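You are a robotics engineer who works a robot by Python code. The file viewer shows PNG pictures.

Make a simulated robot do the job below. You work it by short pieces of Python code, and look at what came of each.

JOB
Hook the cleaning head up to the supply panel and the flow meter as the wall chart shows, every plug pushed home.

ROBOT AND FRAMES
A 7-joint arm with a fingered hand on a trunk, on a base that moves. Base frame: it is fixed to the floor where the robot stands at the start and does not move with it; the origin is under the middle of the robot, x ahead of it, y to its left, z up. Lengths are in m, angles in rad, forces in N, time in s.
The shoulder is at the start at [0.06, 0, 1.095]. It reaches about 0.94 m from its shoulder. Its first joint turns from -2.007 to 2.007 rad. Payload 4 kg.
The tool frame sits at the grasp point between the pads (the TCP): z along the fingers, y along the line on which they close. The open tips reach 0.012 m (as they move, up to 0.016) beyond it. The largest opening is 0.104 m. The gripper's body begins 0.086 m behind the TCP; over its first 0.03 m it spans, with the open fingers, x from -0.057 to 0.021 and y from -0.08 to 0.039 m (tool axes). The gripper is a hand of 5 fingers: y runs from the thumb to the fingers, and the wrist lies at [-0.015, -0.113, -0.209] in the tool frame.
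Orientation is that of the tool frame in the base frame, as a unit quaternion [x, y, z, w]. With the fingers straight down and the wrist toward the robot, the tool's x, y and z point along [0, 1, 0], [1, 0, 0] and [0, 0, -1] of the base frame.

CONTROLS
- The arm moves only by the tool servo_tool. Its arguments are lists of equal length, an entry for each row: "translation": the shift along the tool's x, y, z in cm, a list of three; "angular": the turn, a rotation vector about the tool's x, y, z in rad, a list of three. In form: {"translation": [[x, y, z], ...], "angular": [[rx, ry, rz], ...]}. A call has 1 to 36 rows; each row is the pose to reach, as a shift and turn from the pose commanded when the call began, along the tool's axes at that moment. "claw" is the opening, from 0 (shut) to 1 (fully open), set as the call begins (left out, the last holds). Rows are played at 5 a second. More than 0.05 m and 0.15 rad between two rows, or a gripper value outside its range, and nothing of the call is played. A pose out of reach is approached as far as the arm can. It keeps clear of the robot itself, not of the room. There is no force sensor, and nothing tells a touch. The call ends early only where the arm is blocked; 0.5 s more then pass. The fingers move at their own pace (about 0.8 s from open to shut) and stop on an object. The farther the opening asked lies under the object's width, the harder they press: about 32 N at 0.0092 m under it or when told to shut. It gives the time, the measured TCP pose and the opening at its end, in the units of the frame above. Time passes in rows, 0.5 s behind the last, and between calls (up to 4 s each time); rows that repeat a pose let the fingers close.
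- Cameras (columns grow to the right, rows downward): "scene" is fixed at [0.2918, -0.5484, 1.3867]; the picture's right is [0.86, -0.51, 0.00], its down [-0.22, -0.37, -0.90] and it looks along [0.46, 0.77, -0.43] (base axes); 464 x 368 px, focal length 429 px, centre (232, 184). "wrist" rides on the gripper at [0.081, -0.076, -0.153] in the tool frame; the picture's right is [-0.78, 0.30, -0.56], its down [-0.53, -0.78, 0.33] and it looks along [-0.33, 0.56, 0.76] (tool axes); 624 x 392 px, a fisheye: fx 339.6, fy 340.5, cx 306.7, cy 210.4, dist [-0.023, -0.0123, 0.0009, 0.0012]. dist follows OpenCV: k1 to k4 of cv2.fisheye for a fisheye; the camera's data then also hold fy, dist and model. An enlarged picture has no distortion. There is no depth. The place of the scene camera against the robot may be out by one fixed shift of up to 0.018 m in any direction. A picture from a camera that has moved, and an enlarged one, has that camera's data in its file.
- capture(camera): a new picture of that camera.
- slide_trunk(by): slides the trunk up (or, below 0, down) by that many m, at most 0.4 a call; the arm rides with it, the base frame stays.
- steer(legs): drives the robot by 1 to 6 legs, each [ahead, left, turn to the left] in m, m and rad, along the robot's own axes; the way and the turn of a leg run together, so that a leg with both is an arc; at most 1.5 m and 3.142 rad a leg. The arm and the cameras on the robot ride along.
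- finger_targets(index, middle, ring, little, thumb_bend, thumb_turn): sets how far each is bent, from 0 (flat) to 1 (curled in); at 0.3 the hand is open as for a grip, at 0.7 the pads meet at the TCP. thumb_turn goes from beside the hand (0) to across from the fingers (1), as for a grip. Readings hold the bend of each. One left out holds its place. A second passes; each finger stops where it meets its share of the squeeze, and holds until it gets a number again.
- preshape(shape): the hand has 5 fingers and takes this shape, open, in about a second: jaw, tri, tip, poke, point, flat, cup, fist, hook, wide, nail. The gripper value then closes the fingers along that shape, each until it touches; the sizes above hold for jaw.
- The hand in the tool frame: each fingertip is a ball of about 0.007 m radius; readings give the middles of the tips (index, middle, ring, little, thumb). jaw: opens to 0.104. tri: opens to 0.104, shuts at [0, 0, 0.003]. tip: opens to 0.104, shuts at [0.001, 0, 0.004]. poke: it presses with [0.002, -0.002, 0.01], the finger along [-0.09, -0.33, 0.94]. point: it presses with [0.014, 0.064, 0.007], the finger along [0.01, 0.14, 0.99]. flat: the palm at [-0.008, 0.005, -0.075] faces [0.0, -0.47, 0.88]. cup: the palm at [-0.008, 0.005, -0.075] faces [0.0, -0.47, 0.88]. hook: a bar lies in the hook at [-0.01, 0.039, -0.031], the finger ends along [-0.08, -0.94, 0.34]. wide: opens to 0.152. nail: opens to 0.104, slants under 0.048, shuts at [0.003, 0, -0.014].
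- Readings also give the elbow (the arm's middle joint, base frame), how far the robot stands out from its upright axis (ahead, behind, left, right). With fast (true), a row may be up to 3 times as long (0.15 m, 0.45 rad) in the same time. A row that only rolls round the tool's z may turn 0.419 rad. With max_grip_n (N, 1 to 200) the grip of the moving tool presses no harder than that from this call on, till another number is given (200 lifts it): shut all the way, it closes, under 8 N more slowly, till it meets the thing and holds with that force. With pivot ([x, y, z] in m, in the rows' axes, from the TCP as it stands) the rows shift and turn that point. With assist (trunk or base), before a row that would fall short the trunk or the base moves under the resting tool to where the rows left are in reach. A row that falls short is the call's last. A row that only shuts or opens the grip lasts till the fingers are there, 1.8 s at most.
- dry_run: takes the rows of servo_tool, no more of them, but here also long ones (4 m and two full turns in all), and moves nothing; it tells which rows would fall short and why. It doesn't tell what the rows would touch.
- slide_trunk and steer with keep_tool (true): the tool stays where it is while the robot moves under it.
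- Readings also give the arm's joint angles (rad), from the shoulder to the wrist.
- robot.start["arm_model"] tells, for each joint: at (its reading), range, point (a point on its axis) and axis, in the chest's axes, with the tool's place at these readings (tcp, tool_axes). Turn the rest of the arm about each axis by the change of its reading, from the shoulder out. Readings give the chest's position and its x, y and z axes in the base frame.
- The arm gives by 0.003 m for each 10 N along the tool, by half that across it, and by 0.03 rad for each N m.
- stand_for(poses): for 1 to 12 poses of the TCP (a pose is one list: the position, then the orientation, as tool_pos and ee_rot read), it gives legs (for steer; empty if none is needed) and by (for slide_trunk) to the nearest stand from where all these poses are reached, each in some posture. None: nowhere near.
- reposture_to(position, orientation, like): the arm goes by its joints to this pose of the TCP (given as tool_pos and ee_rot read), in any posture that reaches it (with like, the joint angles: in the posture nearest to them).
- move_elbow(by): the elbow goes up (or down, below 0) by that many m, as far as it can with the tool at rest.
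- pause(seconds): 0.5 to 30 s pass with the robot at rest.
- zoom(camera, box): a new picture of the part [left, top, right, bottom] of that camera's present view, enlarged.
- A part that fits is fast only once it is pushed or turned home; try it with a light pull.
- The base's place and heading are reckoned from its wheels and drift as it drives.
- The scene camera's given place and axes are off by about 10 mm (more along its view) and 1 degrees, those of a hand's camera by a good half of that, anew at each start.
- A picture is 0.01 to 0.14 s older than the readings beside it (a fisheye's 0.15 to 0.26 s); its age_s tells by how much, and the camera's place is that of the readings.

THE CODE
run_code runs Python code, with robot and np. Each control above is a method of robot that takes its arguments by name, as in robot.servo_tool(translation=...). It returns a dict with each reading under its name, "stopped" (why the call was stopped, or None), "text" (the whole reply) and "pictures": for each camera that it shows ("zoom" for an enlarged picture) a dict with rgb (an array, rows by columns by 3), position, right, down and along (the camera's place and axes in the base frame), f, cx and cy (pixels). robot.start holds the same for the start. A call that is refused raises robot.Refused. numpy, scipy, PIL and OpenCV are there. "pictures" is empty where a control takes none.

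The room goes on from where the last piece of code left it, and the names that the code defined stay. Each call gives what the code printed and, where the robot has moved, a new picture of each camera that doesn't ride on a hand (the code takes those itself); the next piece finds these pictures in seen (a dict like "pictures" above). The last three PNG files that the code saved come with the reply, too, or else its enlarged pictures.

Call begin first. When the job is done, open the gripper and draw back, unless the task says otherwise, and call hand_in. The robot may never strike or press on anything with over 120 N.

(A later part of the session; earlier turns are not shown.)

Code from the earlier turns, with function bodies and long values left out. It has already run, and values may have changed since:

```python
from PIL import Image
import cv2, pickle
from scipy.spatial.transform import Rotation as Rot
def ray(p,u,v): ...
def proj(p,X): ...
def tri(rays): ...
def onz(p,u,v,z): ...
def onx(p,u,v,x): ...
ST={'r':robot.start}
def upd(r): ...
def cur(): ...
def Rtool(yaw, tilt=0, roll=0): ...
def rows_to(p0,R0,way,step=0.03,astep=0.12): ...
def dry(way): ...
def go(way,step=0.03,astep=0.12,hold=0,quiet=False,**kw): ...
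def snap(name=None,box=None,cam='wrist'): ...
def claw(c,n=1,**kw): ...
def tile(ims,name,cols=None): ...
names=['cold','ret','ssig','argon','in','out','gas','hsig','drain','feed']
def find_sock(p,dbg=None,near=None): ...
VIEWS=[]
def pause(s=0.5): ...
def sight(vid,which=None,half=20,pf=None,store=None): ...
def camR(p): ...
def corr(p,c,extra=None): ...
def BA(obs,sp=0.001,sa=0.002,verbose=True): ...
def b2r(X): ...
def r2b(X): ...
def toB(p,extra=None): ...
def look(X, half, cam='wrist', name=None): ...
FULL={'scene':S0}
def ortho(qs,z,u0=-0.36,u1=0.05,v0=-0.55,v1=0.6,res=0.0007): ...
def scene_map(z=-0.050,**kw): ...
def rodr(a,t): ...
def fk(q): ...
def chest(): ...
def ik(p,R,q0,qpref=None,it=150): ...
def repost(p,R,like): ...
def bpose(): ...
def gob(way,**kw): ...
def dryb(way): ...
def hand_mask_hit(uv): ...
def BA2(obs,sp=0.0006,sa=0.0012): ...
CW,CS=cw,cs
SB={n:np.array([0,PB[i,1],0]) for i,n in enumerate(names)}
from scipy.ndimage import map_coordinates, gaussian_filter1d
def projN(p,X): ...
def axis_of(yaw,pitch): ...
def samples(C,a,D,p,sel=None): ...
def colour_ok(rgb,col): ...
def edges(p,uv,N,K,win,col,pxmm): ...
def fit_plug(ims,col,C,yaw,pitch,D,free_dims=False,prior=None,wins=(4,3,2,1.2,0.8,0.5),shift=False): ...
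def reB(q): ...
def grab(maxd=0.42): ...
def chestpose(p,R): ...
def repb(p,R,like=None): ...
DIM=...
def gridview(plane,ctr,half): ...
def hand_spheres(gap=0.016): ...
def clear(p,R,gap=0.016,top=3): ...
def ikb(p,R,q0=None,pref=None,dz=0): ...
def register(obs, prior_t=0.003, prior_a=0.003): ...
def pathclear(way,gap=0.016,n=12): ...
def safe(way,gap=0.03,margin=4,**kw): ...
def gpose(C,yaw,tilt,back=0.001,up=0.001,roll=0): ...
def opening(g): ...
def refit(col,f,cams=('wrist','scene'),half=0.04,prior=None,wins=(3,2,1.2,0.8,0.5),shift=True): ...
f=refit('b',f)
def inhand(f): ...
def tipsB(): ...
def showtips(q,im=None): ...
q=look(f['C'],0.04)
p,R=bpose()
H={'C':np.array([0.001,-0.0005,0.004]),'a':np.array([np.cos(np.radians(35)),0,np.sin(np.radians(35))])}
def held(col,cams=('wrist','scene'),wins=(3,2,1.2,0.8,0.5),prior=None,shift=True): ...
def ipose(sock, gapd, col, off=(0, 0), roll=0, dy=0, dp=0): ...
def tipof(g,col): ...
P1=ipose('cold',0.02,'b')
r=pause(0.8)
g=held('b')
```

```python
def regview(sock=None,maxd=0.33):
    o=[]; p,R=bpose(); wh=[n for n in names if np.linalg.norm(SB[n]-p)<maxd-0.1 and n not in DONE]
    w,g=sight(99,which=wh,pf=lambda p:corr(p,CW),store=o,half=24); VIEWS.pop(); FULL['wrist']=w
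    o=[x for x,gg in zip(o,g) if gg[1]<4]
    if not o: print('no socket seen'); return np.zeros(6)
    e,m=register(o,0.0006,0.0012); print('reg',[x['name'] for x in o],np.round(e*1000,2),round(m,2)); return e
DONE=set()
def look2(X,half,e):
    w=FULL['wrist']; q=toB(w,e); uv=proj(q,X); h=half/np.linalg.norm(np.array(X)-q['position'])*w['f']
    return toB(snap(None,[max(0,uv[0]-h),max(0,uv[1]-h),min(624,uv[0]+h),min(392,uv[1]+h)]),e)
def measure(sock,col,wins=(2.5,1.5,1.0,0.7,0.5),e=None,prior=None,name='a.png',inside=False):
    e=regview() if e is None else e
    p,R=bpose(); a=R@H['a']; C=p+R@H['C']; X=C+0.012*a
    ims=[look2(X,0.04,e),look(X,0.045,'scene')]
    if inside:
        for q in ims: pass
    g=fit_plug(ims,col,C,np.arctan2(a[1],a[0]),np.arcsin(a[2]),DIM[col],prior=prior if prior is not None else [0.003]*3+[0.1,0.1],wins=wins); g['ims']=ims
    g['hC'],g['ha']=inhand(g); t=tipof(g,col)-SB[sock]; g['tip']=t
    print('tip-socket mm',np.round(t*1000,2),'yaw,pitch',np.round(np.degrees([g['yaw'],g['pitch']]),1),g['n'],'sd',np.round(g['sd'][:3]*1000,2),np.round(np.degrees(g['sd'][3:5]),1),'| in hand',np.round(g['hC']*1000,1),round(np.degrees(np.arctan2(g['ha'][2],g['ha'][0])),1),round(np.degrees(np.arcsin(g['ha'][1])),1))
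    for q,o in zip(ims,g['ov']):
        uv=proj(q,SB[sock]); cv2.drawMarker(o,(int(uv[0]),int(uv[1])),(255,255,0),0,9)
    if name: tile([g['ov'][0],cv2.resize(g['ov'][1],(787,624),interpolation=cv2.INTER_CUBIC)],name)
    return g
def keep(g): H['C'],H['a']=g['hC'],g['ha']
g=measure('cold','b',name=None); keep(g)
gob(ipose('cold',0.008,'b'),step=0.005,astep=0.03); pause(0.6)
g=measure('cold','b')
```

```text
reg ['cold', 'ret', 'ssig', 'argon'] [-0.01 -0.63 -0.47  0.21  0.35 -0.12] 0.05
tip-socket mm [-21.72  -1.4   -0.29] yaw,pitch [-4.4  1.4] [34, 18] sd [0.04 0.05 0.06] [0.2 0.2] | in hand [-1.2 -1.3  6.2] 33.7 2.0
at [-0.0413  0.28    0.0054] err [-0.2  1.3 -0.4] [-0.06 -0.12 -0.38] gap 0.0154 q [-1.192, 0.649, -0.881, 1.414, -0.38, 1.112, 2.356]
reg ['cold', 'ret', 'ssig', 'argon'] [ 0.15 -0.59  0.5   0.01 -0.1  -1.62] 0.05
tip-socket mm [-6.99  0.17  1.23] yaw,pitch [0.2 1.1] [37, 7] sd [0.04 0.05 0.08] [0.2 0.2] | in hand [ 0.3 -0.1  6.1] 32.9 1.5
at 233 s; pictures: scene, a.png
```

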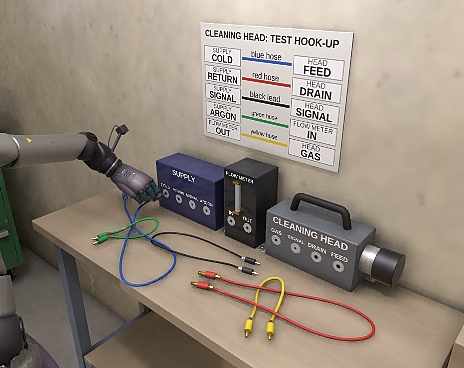

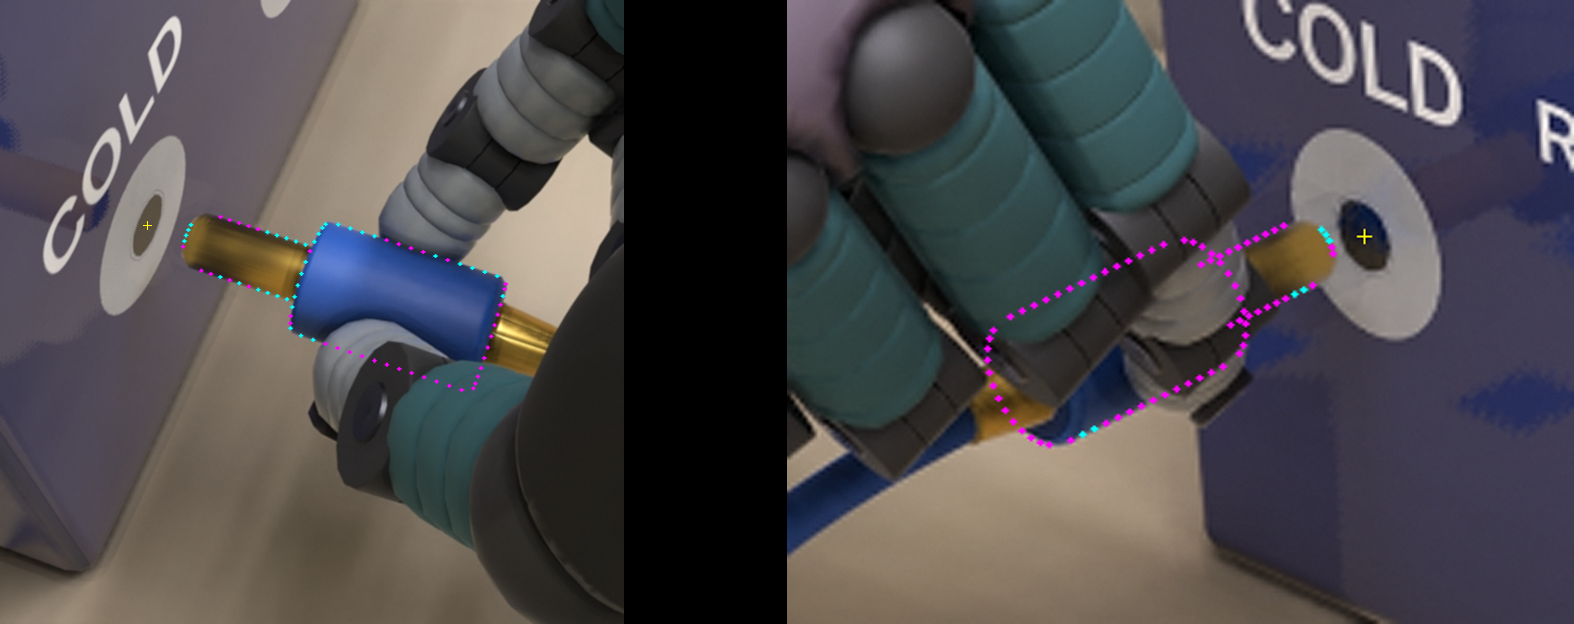

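```python
def edges(p,uv,N,K,win,col,pxmm):
    if 'lab' not in p:
        p['sm']=cv2.GaussianBlur(p['rgb'],(0,0),1.0).astype(np.float32); p['lab']=cv2.cvtColor(p['sm']/255,cv2.COLOR_RGB2Lab)
    s=np.arange(-np.ceil(win)-4,np.ceil(win)+4.01,0.5); P=uv[:,None,:]+s[None,:,None]*N[:,None,:]-0.5
    prof=np.stack([map_coordinates(p['lab'][...,c],[P[...,1],P[...,0]],order=1,mode='nearest') for c in range(3)],-1)
    wl=1.0 if col=='k' else 0.5
    g=np.linalg.norm(gaussian_filter1d(prof*[wl,1,1],1.5,axis=1,order=1,mode='nearest'),axis=2)*2
    def at(off):
        Q=P+off*N[:,None,:]; return np.stack([map_coordinates(p['sm'][...,c],[Q[...,1],Q[...,0]],order=1,mode='nearest') for c in range(3)],-1)
    off=max(3,0.6*pxmm); ins=at(-off); outs=at(off)
    body=(K==0)|(K==2)|(K==4)
    okb=colour_ok(ins,col)&(~colour_ok(outs,col) if col!='k' else np.abs(outs-ins).max(2)>6)
    def gold(c): return (c[...,0]>1.45*c[...,2])&(c[...,1]>1.2*c[...,2])&(c[...,0]>c[...,1]*0.98)
    okp=np.ones_like(okb) if col=='k' else gold(ins)&((ins[...,0]+3)/(ins[...,2]+3)>1.12*(outs[...,0]+3)/(outs[...,2]+3))
    ok=np.where(body[:,None],okb,okp)
    lm=np.zeros_like(ok); lm[:,1:-1]=(g[:,1:-1]>=g[:,:-2])&(g[:,1:-1]>=g[:,2:])
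    sc=g*ok*lm*(np.abs(s)<=win)*np.exp(-0.5*(s/(win*0.8))**2); i=sc.argmax(1); ar=np.arange(len(i))
    good=(sc[ar,i]>0.45)&(K!=4); ii=np.clip(i,1,len(s)-2)
    a,b,c=g[ar,ii-1],g[ar,ii],g[ar,ii+1]; sub=np.clip(0.5*(a-c)/np.minimum(a-2*b+c,-1e-6),-.5,.5)*0.5
    H_,W=p['rgb'].shape[:2]; E=uv+(s[i]+sub)[:,None]*N; good&=(E[:,0]>3)&(E[:,0]<W-3)&(E[:,1]>3)&(E[:,1]<H_-3)
    if p.get('mask') is not None: good&=~p['mask'][np.clip(E[:,1].astype(int),0,H_-1),np.clip(E[:,0].astype(int),0,W-1)]
    if p.get('nopin'): good&=body
    return E,good
def rel(d,rot=(0,0,0),piv=None,step=0.002,hold=0,n=None,**kw):
    # relative to the commanded pose; d and rot in bench axes, about bench point piv
    p,R=bpose(); d=np.array(d,float); rot=np.array(rot,float)
    n=n or max(1,int(np.ceil(max(np.linalg.norm(d)/step,np.linalg.norm(rot)/0.03)))); T=[];A=[]
    for i in range(1,n+1):
        s=i/n; Q=Rot.from_rotvec(rot*s).as_matrix(); dd=d*s+((Q-np.eye(3))@(p-piv) if piv is not None else 0)
        T.append((R.T@dd*100).tolist()); A.append((R.T@rot*s).tolist())
    r=upd(robot.servo_tool(translation=T+[T[-1]]*hold,angular=A+[A[-1]]*hold,**kw))
    if r['stopped']: print('STOPPED',r['stopped'])
    p2,R2=bpose(); print('moved',np.round((p2-p)*1000,1),'asked',np.round(dd*1000,1),'rot',np.round(np.degrees(Rot.from_matrix(R2@R.T).as_rotvec()),1),'gap',r['finger_gap'],np.round(np.array(r['fingertips'])[[0,4]].ravel()*1000,1))
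    return r
def trim(g,sock,gapd,gain=1.0,rgain=1.0):
    t=g['tip']; rot=np.cross(g['a'],[1,0,0])*rgain
    rel([-gapd-t[0],-t[1]*gain,-t[2]*gain],rot,SB[sock]+t,step=0.003); pause(0.5)
g=measure('cold','b',name=None); keep(g)
trim(g,'cold',0.003)
g=measure('cold','b'); keep(g)
```

```text
reg ['cold', 'ret', 'ssig', 'argon'] [ 0.14 -0.57  0.51 -0.05 -0.12 -1.62] 0.05
tip-socket mm [-6.95  0.17  1.09] yaw,pitch [0.2 1. ] [56, 23] sd [0.04 0.04 0.05] [0.1 0.2] | in hand [ 0.3 -0.1  6.1] 33.0 1.5
moved [ 6.   0.6 -1.9] asked [ 4.  -0.  -0.5] rot [ 0.5  1.  -0. ] gap 0.0154 [  1.3  11.1   3.4   2.2 -13.5   1.9]
reg ['ret', 'ssig', 'argon'] [ 0.12  1.07 -0.64  0.84  0.12  0.61] 0.04
tip-socket mm [-2.08  0.6  -0.86] yaw,pitch [ 0.2 -0.5] [57, 24] sd [0.04 0.04 0.05] [0.1 0.2] | in hand [-0.1  0.1  5. ] 33.5 1.6
at 234 s; pictures: scene, a.png
```

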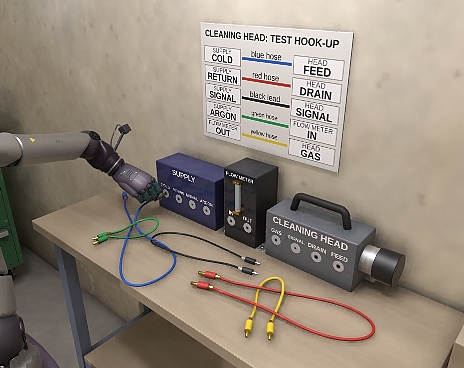

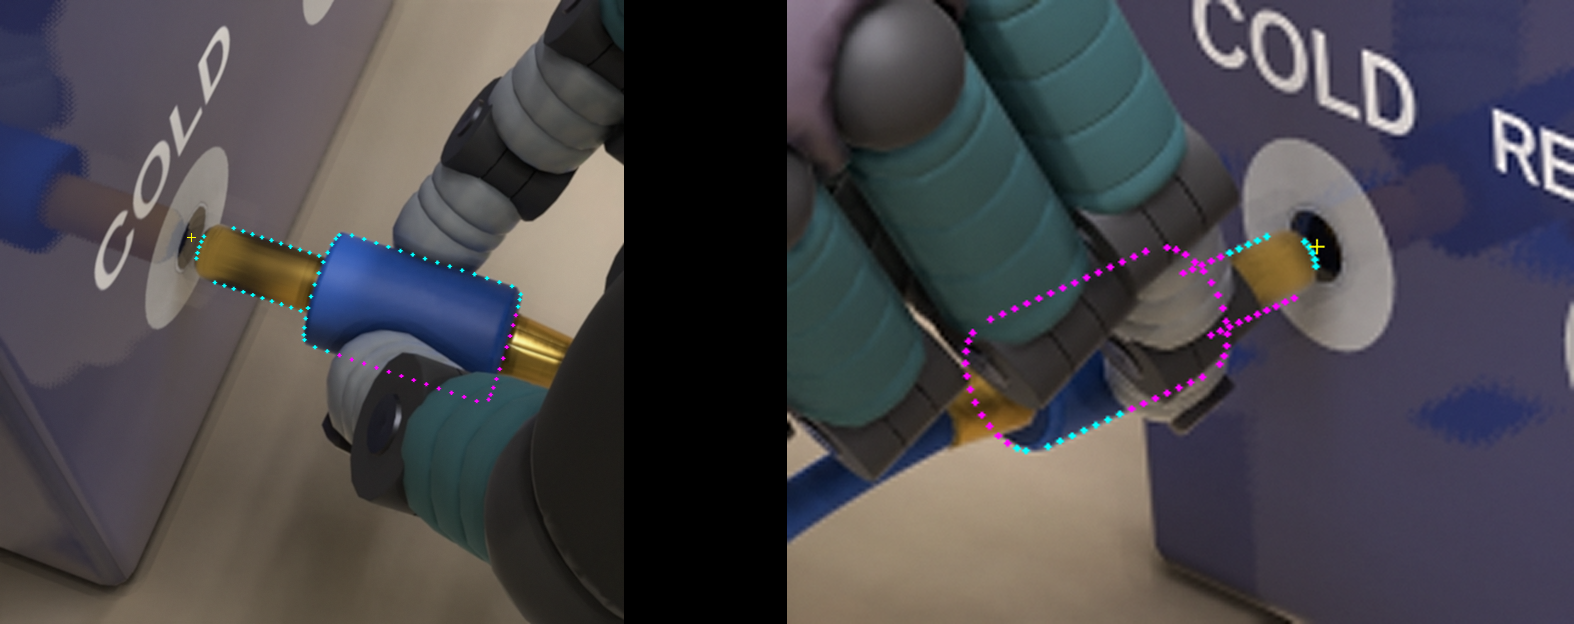

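```python
rel([0,-0.0005,0.0007]); rel([0.007,0,0],step=0.0015); pause(0.5)
g=measure('cold','b')
```

```text
moved [-0.2 -1.7  1.8] asked [ 0.  -0.5  0.7] rot [0.  0.1 0. ] gap 0.0154 [  1.3  11.1   3.4   2.2 -13.5   1.9]
moved [7.4 1.3 0.3] asked [7. 0. 0.] rot [0. 0. 0.] gap 0.0154 [  1.4  12.    2.9   2.2 -13.5   1.9]
reg ['ret', 'ssig', 'argon'] [-0.14  1.01 -0.12  0.31  0.02 -0.16] 0.04
tip-socket mm [ 4.49 -0.15 -0.11] yaw,pitch [-0.1  0.6] [48, 19] sd [0.05 0.05 0.07] [0.2 0.2] | in hand [-1.7  0.2  6.2] 32.4 1.8
at 237 s; pictures: scene, a.png
```

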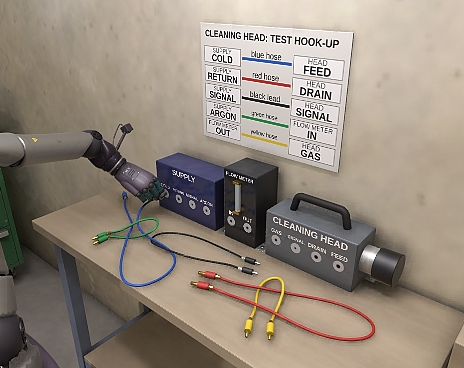

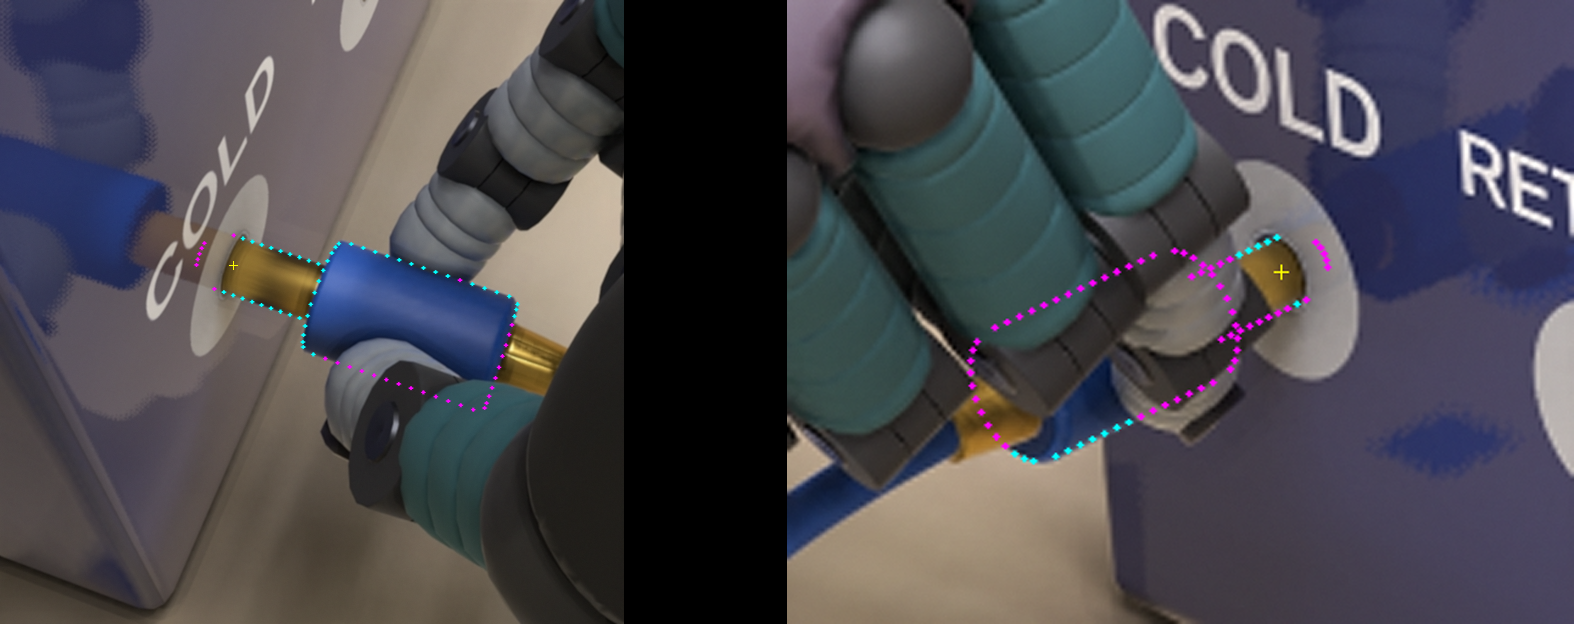

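```python
keep(g)
for d in (0.007,0.006):
    rel([d,0,0],step=0.0015); pause(0.5)
    g=measure('cold','b'); keep(g)
```

```text
moved [ 5.  -1.3  1.7] asked [7. 0. 0.] rot [0.  0.1 0. ] gap 0.0121 [  1.4  10.8   3.1   0.  -11.6   2.6]
reg ['ret', 'ssig', 'argon'] [ 0.45  0.6  -0.12  0.57 -0.23 -0.31] 0.04
tip-socket mm [9.33 0.25 0.41] yaw,pitch [ 3.3 -0.6] [39, 8] sd [0.05 0.07 0.12] [0.3 0.7] | in hand [-2.2  0.3  6.6] 33.6 -1.6
moved [ 3.4  0.9 -1.9] asked [6. 0. 0.] rot [ 0.   0.1 -0.1] gap 0.0116 [  1.4  10.8   3.1   0.5 -12.8   2.3]
reg ['ret', 'ssig', 'argon'] [ 0.77 -0.37  0.54 -0.01 -0.5  -2.21] 0.08
tip-socket mm [12.47 -0.12 -0.19] yaw,pitch [ 1.3 -0.4] [37, 8] sd [0.05 0.06 0.1 ] [0.3 0.6] | in hand [-2.   0.5  5.3] 33.2 0.3
at 240 s; pictures: scene, a.png
```

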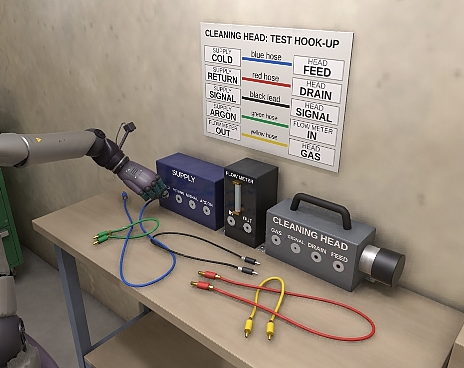

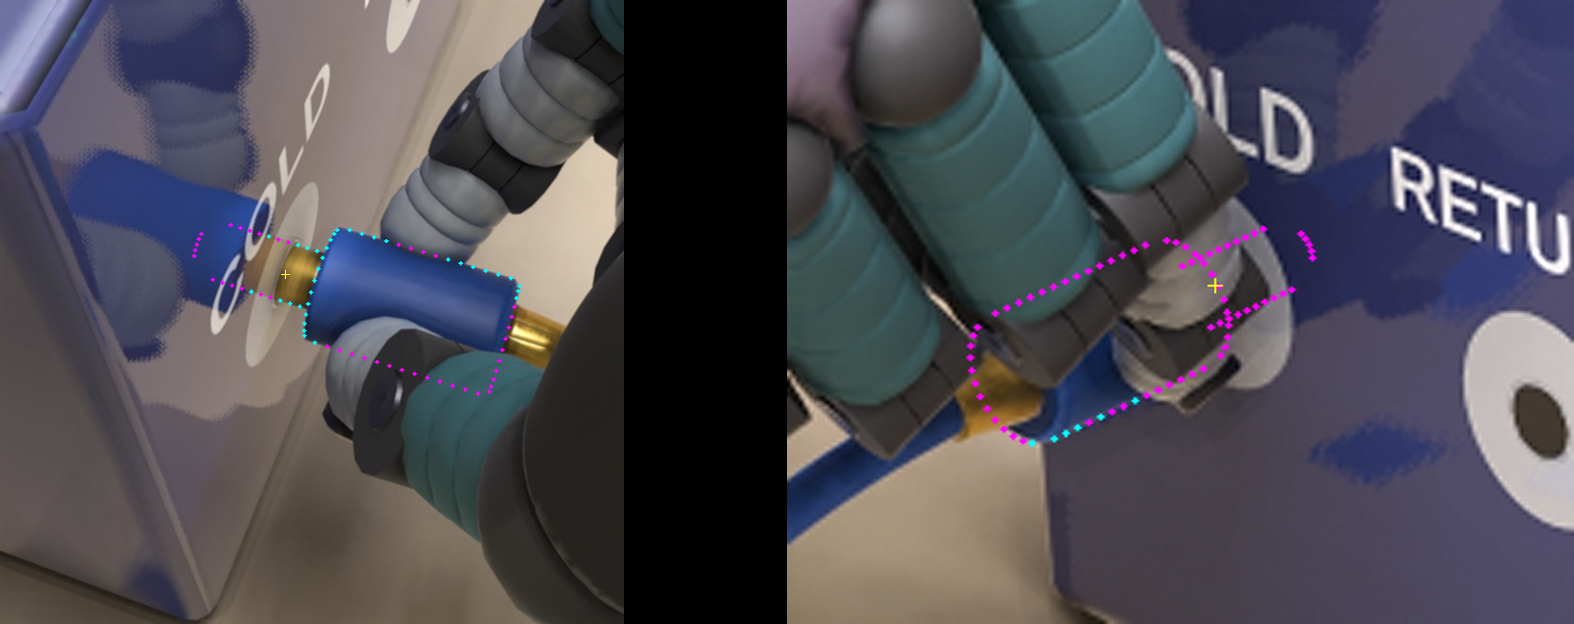

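```python
rel([-0.004,0,0],step=0.002); 
r=claw(opening(0.027),4); pause(0.5)
g=measure('cold','b'); print(tipsB()-g['C'], ST['r']['finger_gap'])
```

```text
moved [-0.3 -0.   0.2] asked [-4.  0.  0.] rot [0. 0. 0.] gap 0.0116 [  1.4  10.8   3.1   0.5 -12.8   2.3]
reg ['ret', 'ssig', 'argon'] [ 0.64  1.47 -0.18  0.87 -0.37 -0.97] 0.07
tip-socket mm [12.54 -0.02 -0.15] yaw,pitch [ 0.2 -0.1] [41, 8] sd [0.05 0.05 0.08] [0.3 0.5] | in hand [-2.7 -1.3  6.9] 33.0 1.7
[[ 0.0014 -0.0213  0.0041]
 [-0.0003  0.021   0.0043]] 0.0284
at 243 s; pictures: scene, a.png
```

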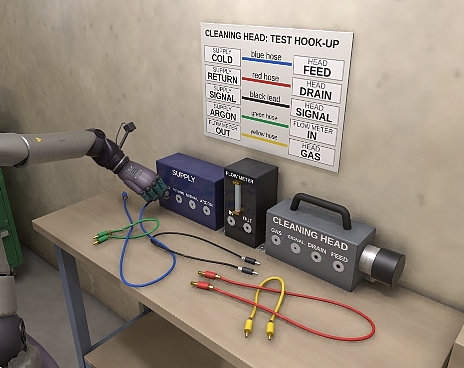

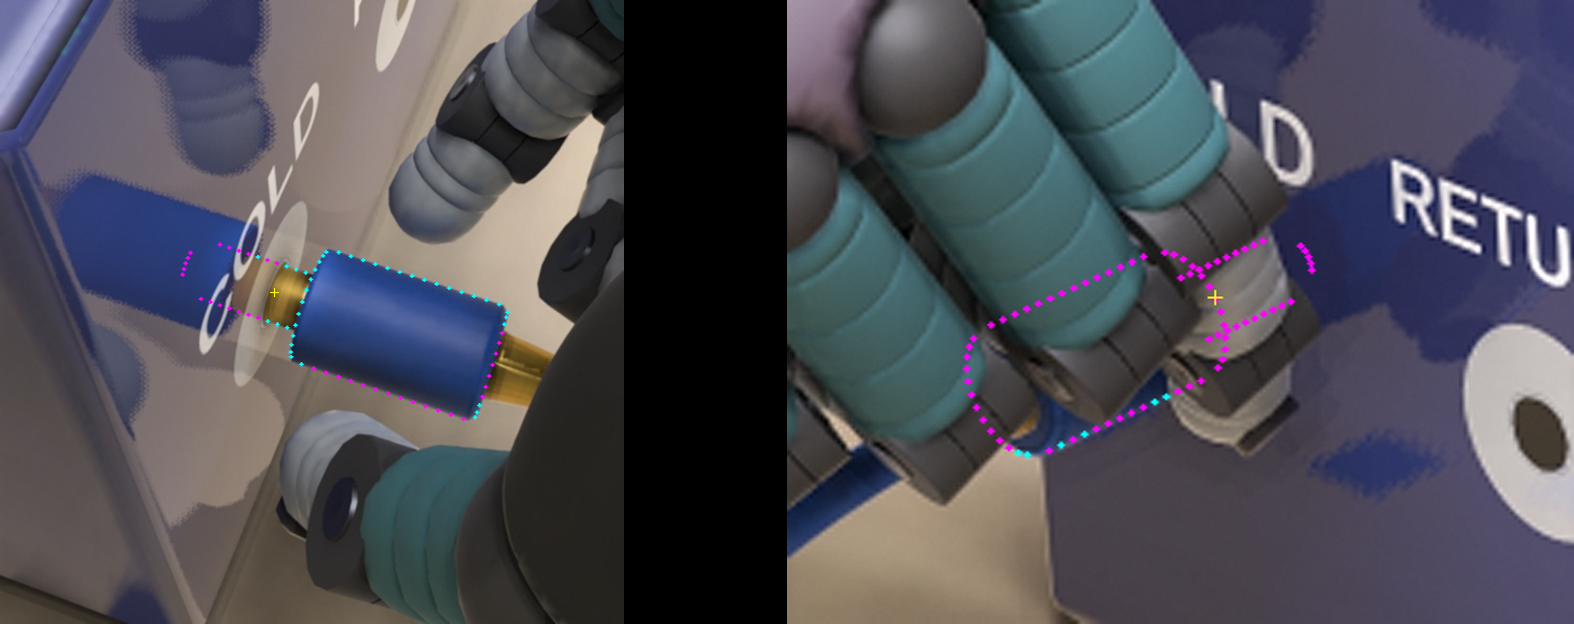

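```python
rel([-0.004,0,-0.0045]); r=claw(0,5); pause(0.5); print(r['finger_gap'])
p,R=bpose(); H['C'],H['a']=R.T@(g['C']-p),R.T@g['a']
g=measure('cold','b',name='b.png'); keep(g); print(tipsB()-g['C'])
for d in (0.006,0.004):
    rel([d,0,0],step=0.0015); pause(0.5)
    g=measure('cold','b'); keep(g)
```

```text
moved [-4.3  0.6 -4.7] asked [-4.   0.  -4.5] rot [0. 0. 0.] gap 0.0284 [  0.1  20.    3.7  -0.1 -22.3   3.5]
0.0059
reg ['ret', 'ssig', 'argon'] [ 0.86  0.74 -0.13  0.68 -0.43 -0.25] 0.04
tip-socket mm [12.57  0.16  0.4 ] yaw,pitch [ 1.4 -0.8] [40, 8] sd [0.05 0.05 0.09] [0.2 0.3] | in hand [4.6 1.2 3. ] 33.7 0.5
[[-0.0025 -0.01   -0.0026]
 [-0.0041  0.0115 -0.0029]]
moved [ 1.6 -0.4  0.5] asked [6. 0. 0.] rot [-0.   0.3 -0.3] gap 0.0061 [  1.5  11.3   4.4  -0.5 -11.5   2.4]
reg ['ret', 'ssig', 'argon'] [ 0.68  2.22 -0.71  1.45 -0.19  0.13] 0.05
tip-socket mm [12.61  0.66  1.22] yaw,pitch [2.6 0.9] [40, 7] sd [0.05 0.04 0.07] [0.2 0.4] | in hand [2.8 0.7 2.5] 31.7 -1.1
moved [1.5 0.1 0.1] asked [4. 0. 0.] rot [-0.1  0.1 -0. ] gap 0.006 [  1.5  11.3   4.4  -2.  -11.5   2.1]
reg ['ret', 'ssig', 'argon'] [-0.48  0.65  0.29 -0.4   0.01 -0.98] 0.05
tip-socket mm [13.02  0.36  0.81] yaw,pitch [ 2.3 -0.1] [42, 7] sd [0.05 0.07 0.13] [0.4 0.7] | in hand [1.9 1.5 2. ] 32.6 -1.2
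at 251 s; pictures: scene, b.png, a.png
```

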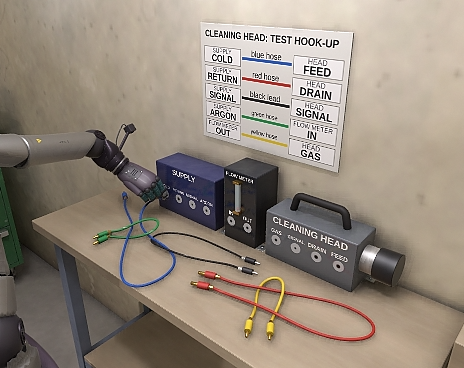

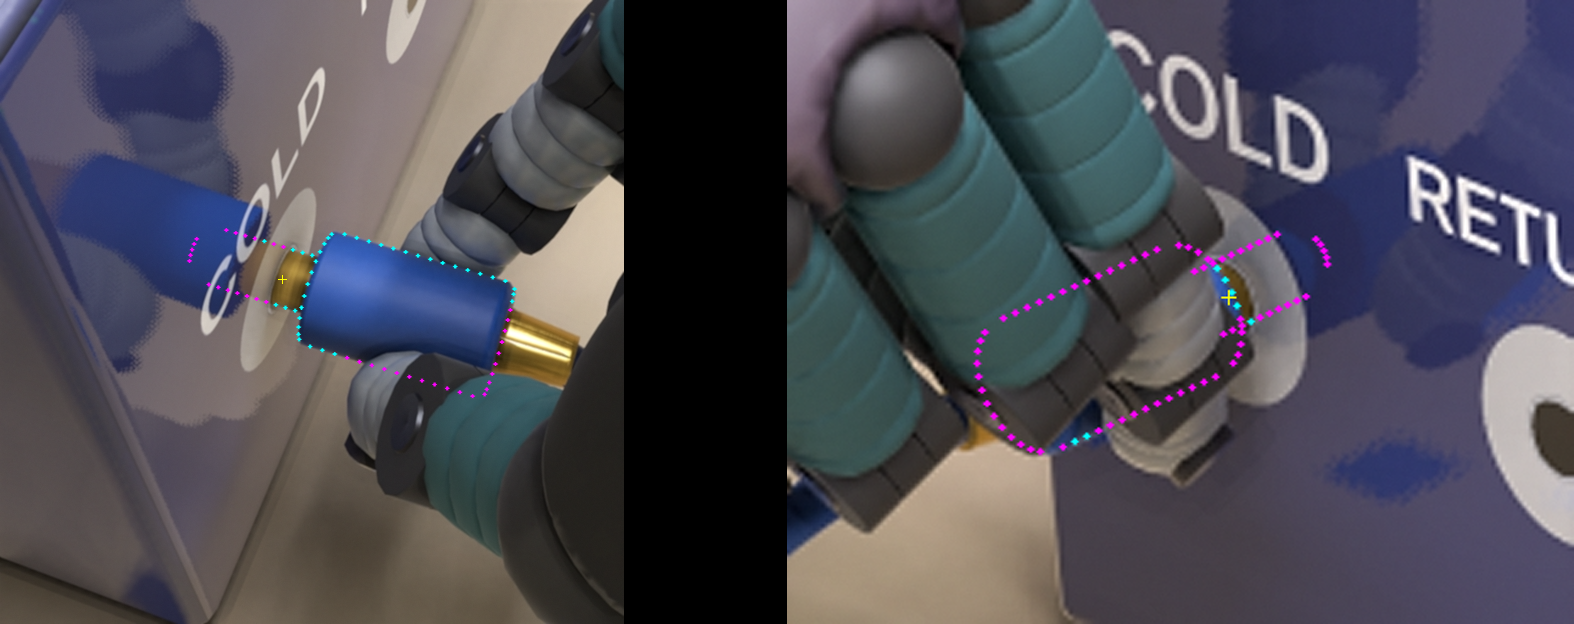

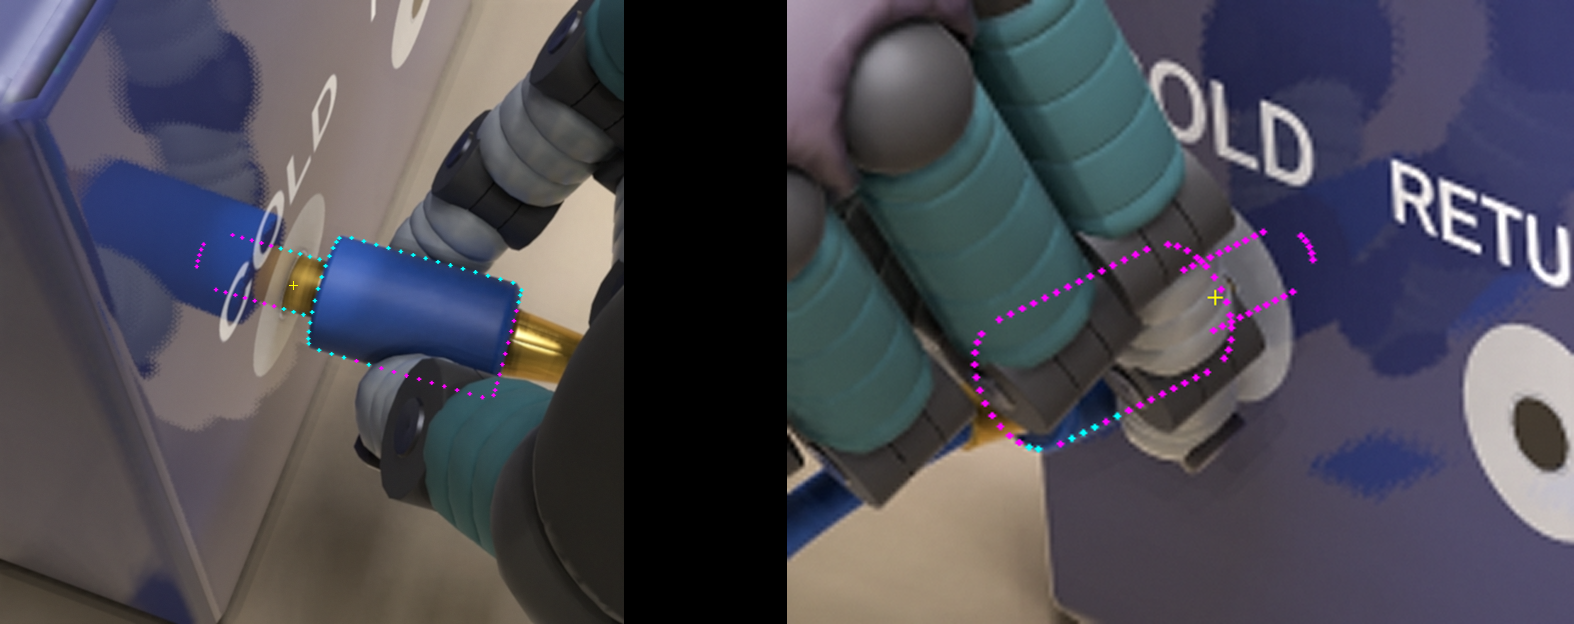

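```python
def seq(ds,**kw):
    p,R=bpose(); r=upd(robot.servo_tool(translation=[(R.T@np.array(d,float)*100).tolist() for d in ds],angular=[[0,0,0]]*len(ds),**kw))
    if r['stopped']: print('STOPPED',r['stopped'])
    p2,R2=bpose(); print('moved',np.round((p2-p)*1000,1),'gap',r['finger_gap'],np.round(np.array(r['fingertips'])[[0,4]].ravel()*1000,1)); return r
rel([0,0.0015,0]); pause(0.5); g=measure('cold','b',name=None); keep(g)
rel([0,0,0.002]); pause(0.5); g=measure('cold','b',name=None); keep(g)
rel([0,0,-0.004]); pause(0.5); g=measure('cold','b'); keep(g)
```

```text
moved [ 0.   0.  -0.1] asked [0.  1.5 0. ] rot [0. 0. 0.] gap 0.0075 [ -0.1  13.1   4.1  -2.3 -10.    2. ]
reg ['ret', 'ssig', 'argon'] [-0.37  0.68  0.22 -0.16  0.02 -1.36] 0.06
tip-socket mm [13.04  0.33  0.76] yaw,pitch [ 2.4 -0. ] [42, 7] sd [0.05 0.07 0.14] [0.3 0.7] | in hand [1.9 1.8 2. ] 32.6 -1.3
moved [0.  0.1 0.4] asked [0. 0. 2.] rot [ 0.1 -0.   0.2] gap 0.0073 [ -0.1  13.1   4.1  -2.3 -10.    2. ]
reg ['ret', 'ssig', 'argon'] [ 0.31 -0.11 -0.06  0.33 -0.06 -0.81] 0.04
tip-socket mm [13.07  0.53  0.65] yaw,pitch [ 2.6 -0.7] [40, 6] sd [0.05 0.08 0.16] [0.4 0.8] | in hand [1.8 1.8 2.2] 33.3 -1.2
moved [ 0.7  0.2 -1.4] asked [ 0.  0. -4.] rot [-0.1 -0.1  0.1] gap 0.0076 [ -0.1  13.1   4.1  -2.3 -10.    2. ]
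reg ['ret', 'ssig', 'argon'] [ 0.58  1.16  0.09  0.43 -0.46 -0.83] 0.06
tip-socket mm [13.21  0.26  0.57] yaw,pitch [2.3 0.8] [40, 8] sd [0.05 0.07 0.13] [0.4 0.8] | in hand [1.7 2.1 1.3] 32.0 -1.0
at 254 s; pictures: scene, a.png
```

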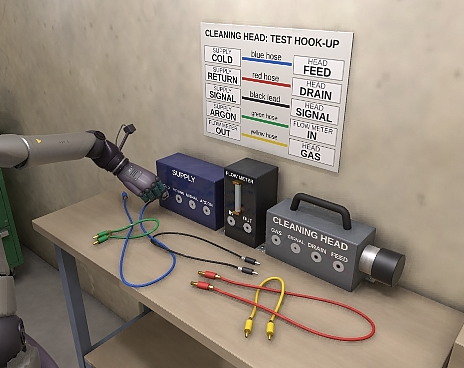

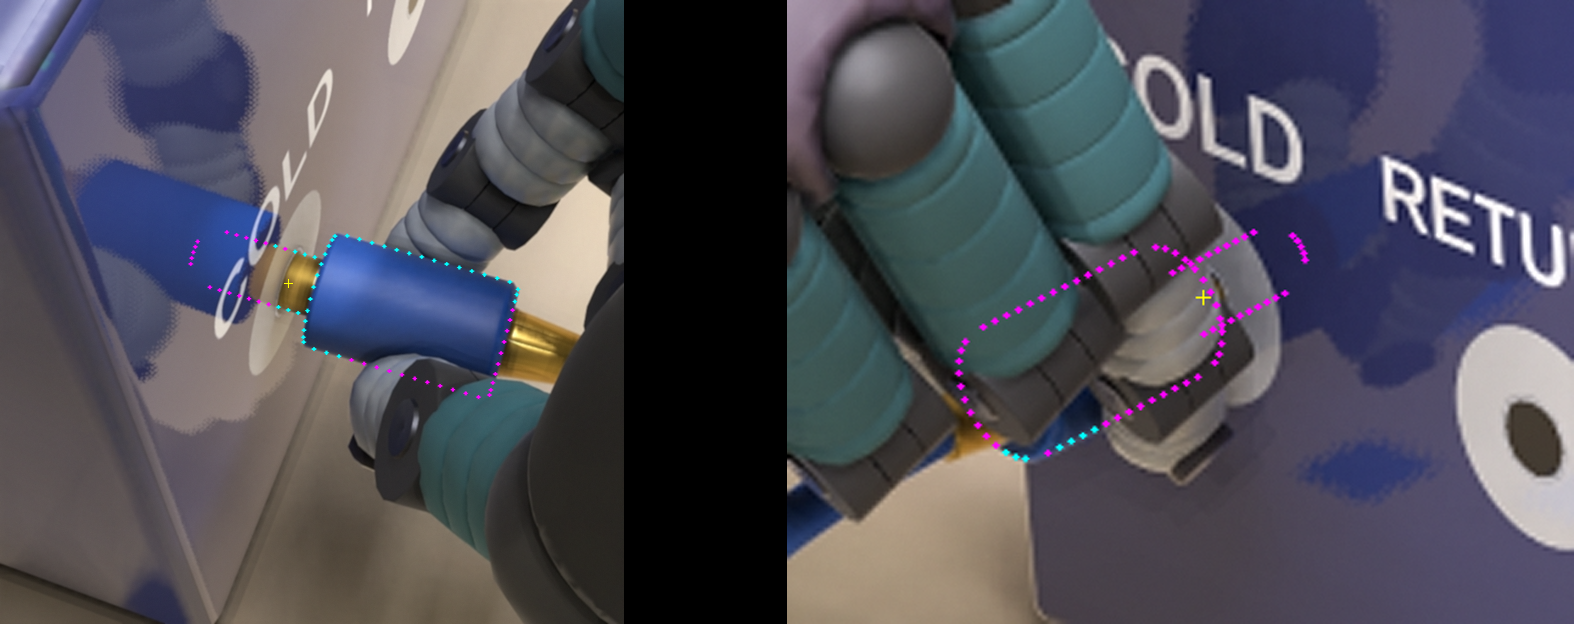

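```python
rel([0.003,0.001,0.001],step=0.001); pause(0.5); g=measure('cold','b'); keep(g)
```

```text
moved [ 1.4 -0.1  1.2] asked [3. 1. 1.] rot [-0.   0.2 -0.1] gap 0.0081 [-0.1 13.1  4.1 -3.2 -9.2  0.9]
reg ['ret', 'ssig', 'argon'] [ 0.28 -0.03 -0.24  0.47  0.01 -0.35] 0.04
tip-socket mm [13.28  1.24  2.52] yaw,pitch [3.5 3.9] [47, 8] sd [0.07 0.06 0.11] [0.4 0.8] | in hand [0.  1.7 1.2] 28.6 -2.5
at 255 s; pictures: scene, a.png
```

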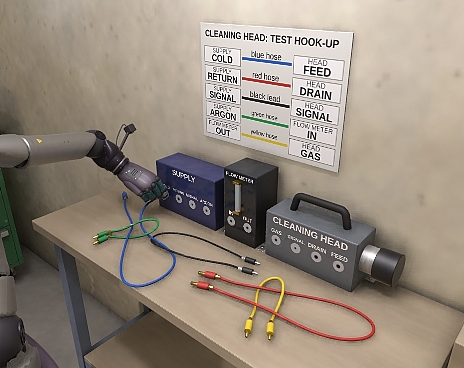

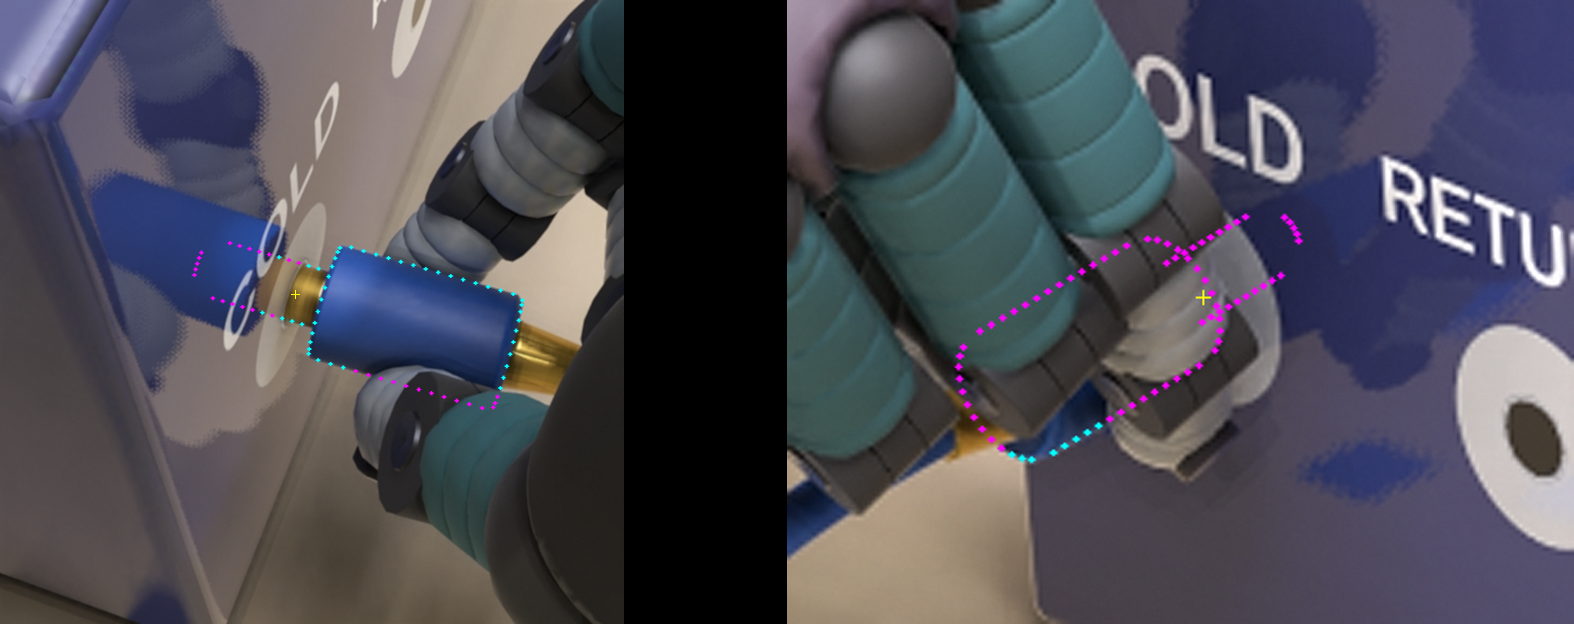

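```python
rel([-0.007,-0.001,0],step=0.002); 
r=claw(opening(0.030),4); pause(0.5)
p,R=bpose(); H['C'],H['a']=R.T@(np.array([-0.0177,SB['cold'][1],0])-p),R.T@np.array([1,0,0])
g=measure('cold','b',name=None); print(tipsB()-g['C'], ST['r']['finger_gap'])
rel([-0.005,0,0.03],step=0.006); pause(0.5)
p,R=bpose(); H['C'],H['a']=R.T@(g['C']-p),R.T@g['a']
g=measure('cold','b')
```

```text
moved [-3.2  0.6 -1.8] asked [-7. -1.  0.] rot [-0.1 -0.1  0.6] gap 0.008 [-0.1 13.1  4.1 -1.6 -8.8  1.9]
reg ['ret', 'ssig', 'argon'] [ 0.15  0.04 -0.64  0.86  0.26  0.15] 0.03
tip-socket mm [13.51 -0.13 -0.31] yaw,pitch [ 0.5 -0.4] [42, 2] sd [0.05 0.11 0.21] [0.4 0.7] | in hand [1.2 2.2 1.5] 33.2 1.1
[[ 0.0002 -0.0196 -0.0028]
 [-0.0013  0.0249 -0.0018]] 0.0305
moved [-4.4 -1.7 29. ] asked [-5.  0. 30.] rot [0. 0. 0.] gap 0.0305 [ -0.6  21.8   3.5  -0.4 -22.7   2.8]
reg ['ret', 'ssig', 'argon'] [ 0.22  0.65  0.36 -0.19 -0.45  0.05] 0.04
tip-socket mm [13.48 -0.01  0.17] yaw,pitch [1.  0.3] [51, 39] sd [0.04 0.03 0.04] [0.2 0.2] | in hand [-10.8   1.   28.2] 32.6 0.7
at 261 s; pictures: scene, a.png
```

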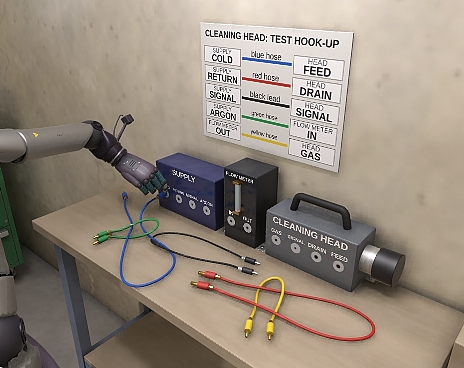

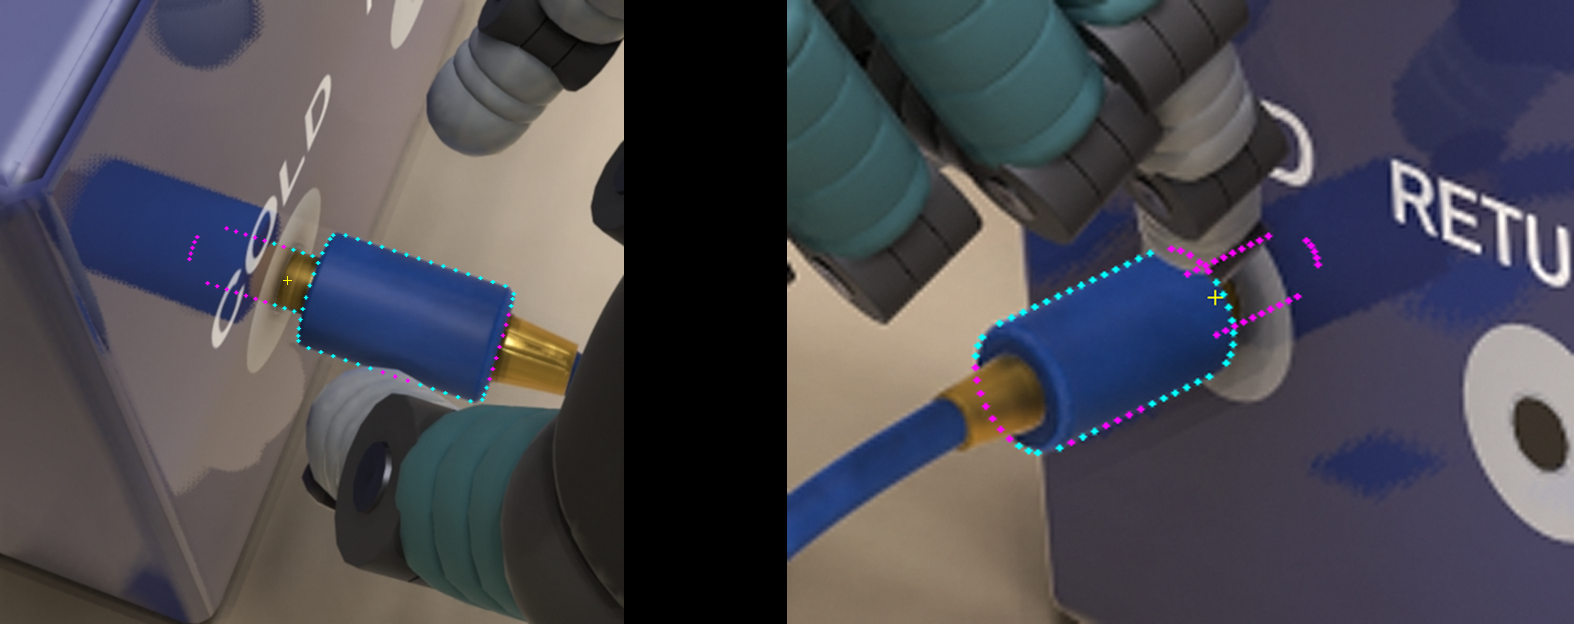

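```python
def setH(C,a=(1,0,0)):
    p,R=bpose(); H['C'],H['a']=R.T@(np.array(C)-p),R.T@np.array(a,float)
Cp=g['C'].copy()
p,R=gpose(Cp,0,45,back=0.003,up=0.0)
safe([(p+[-0.002,0,0.02],R),(p,R)],step=0.005,astep=0.05,gap=0.03,margin=3); pause(0.5)
setH(Cp); g=measure('cold','b',name=None); t=tipsB()-g['C']; print(t)
d=np.array([-0.003,0,0.0005])-t.mean(0); rel(d)
r=claw(0,5); pause(0.5); print(r['finger_gap'])
setH(Cp); g=measure('cold','b',name='b.png'); keep(g); print(tipsB()-g['C'])
rel([0.005,0,0],step=0.0015); pause(0.5); g=measure('cold','b',name=None); keep(g)
rel([0,0,0],[0,0,np.radians(-5)],g['C']); pause(0.5); g=measure('cold','b'); keep(g)
```

```text
at [-0.0219  0.279   0.0006] err [ 1.3 -0.6 -1.3] [-0.2   0.16 -0.04] gap 0.0305 q [-1.26, 0.724, -0.967, 1.47, -0.438, 0.97, 2.569]
reg ['ret', 'ssig', 'argon'] [ 0.05  1.22 -0.42  0.27 -0.03  1.26] 0.04
tip-socket mm [14.03 -0.65 -1.03] yaw,pitch [0.8 0.1] [46, 3] sd [0.16 0.16 0.33] [0.5 1. ] | in hand [ 2.6 -0.1  5.2] 44.7 -0.8
[[-0.0035 -0.0219 -0.001 ]
 [-0.0038  0.0226 -0.0005]]
moved [-0.1  1.   2.3] asked [ 0.6 -0.3  1.3] rot [0. 0. 0.] gap 0.0305 [ -0.6  21.8   3.5  -0.4 -22.7   2.8]
0.0091
reg ['ret', 'ssig', 'argon'] [-0.1   0.51 -0.18  0.67  0.23 -0.94] 0.05
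tip-socket mm [13.54  0.32  1.02] yaw,pitch [2.2 2.4] [34, 11] sd [0.07 0.06 0.11] [0.4 0.7] | in hand [1.1 0.9 5.8] 42.5 -2.2
[[-0.0012 -0.0125  0.0013]
 [-0.0027  0.0123  0.0015]]
moved [1.4 2.1 0.8] asked [5. 0. 0.] rot [ 0.1 -0.  -0.1] gap 0.0091 [  1.1  13.4   4.1  -0.7 -11.1   1.7]
reg ['ret', 'ssig', 'argon'] [ 0.74  0.05  0.39  0.28 -0.48 -0.73] 0.05
tip-socket mm [13.59 -0.14 -0.29] yaw,pitch [1.8 0.1] [34, 12] sd [0.05 0.05 0.07] [0.3 0.4] | in hand [-0.6  3.2  5.4] 44.6 -2.0
moved [-0.3 -0.  -1. ] asked [0.3 0.3 0. ] rot [ 0.2 -0.2 -4.8] gap 0.0099 [ 1.1 13.4  4.1 -2.5 -9.8  2.2]
reg ['ret', 'ssig', 'argon'] [ 0.51 -0.26 -0.42  0.79  0.09  0.11] 0.04
tip-socket mm [13.37 -0.27 -0.26] yaw,pitch [ 0.3 -1.7] [33, 17] sd [0.05 0.05 0.06] [0.3 0.4] | in hand [1.1 2.3 4.3] 46.7 -5.2
at 270 s; pictures: scene, b.png, a.png
```

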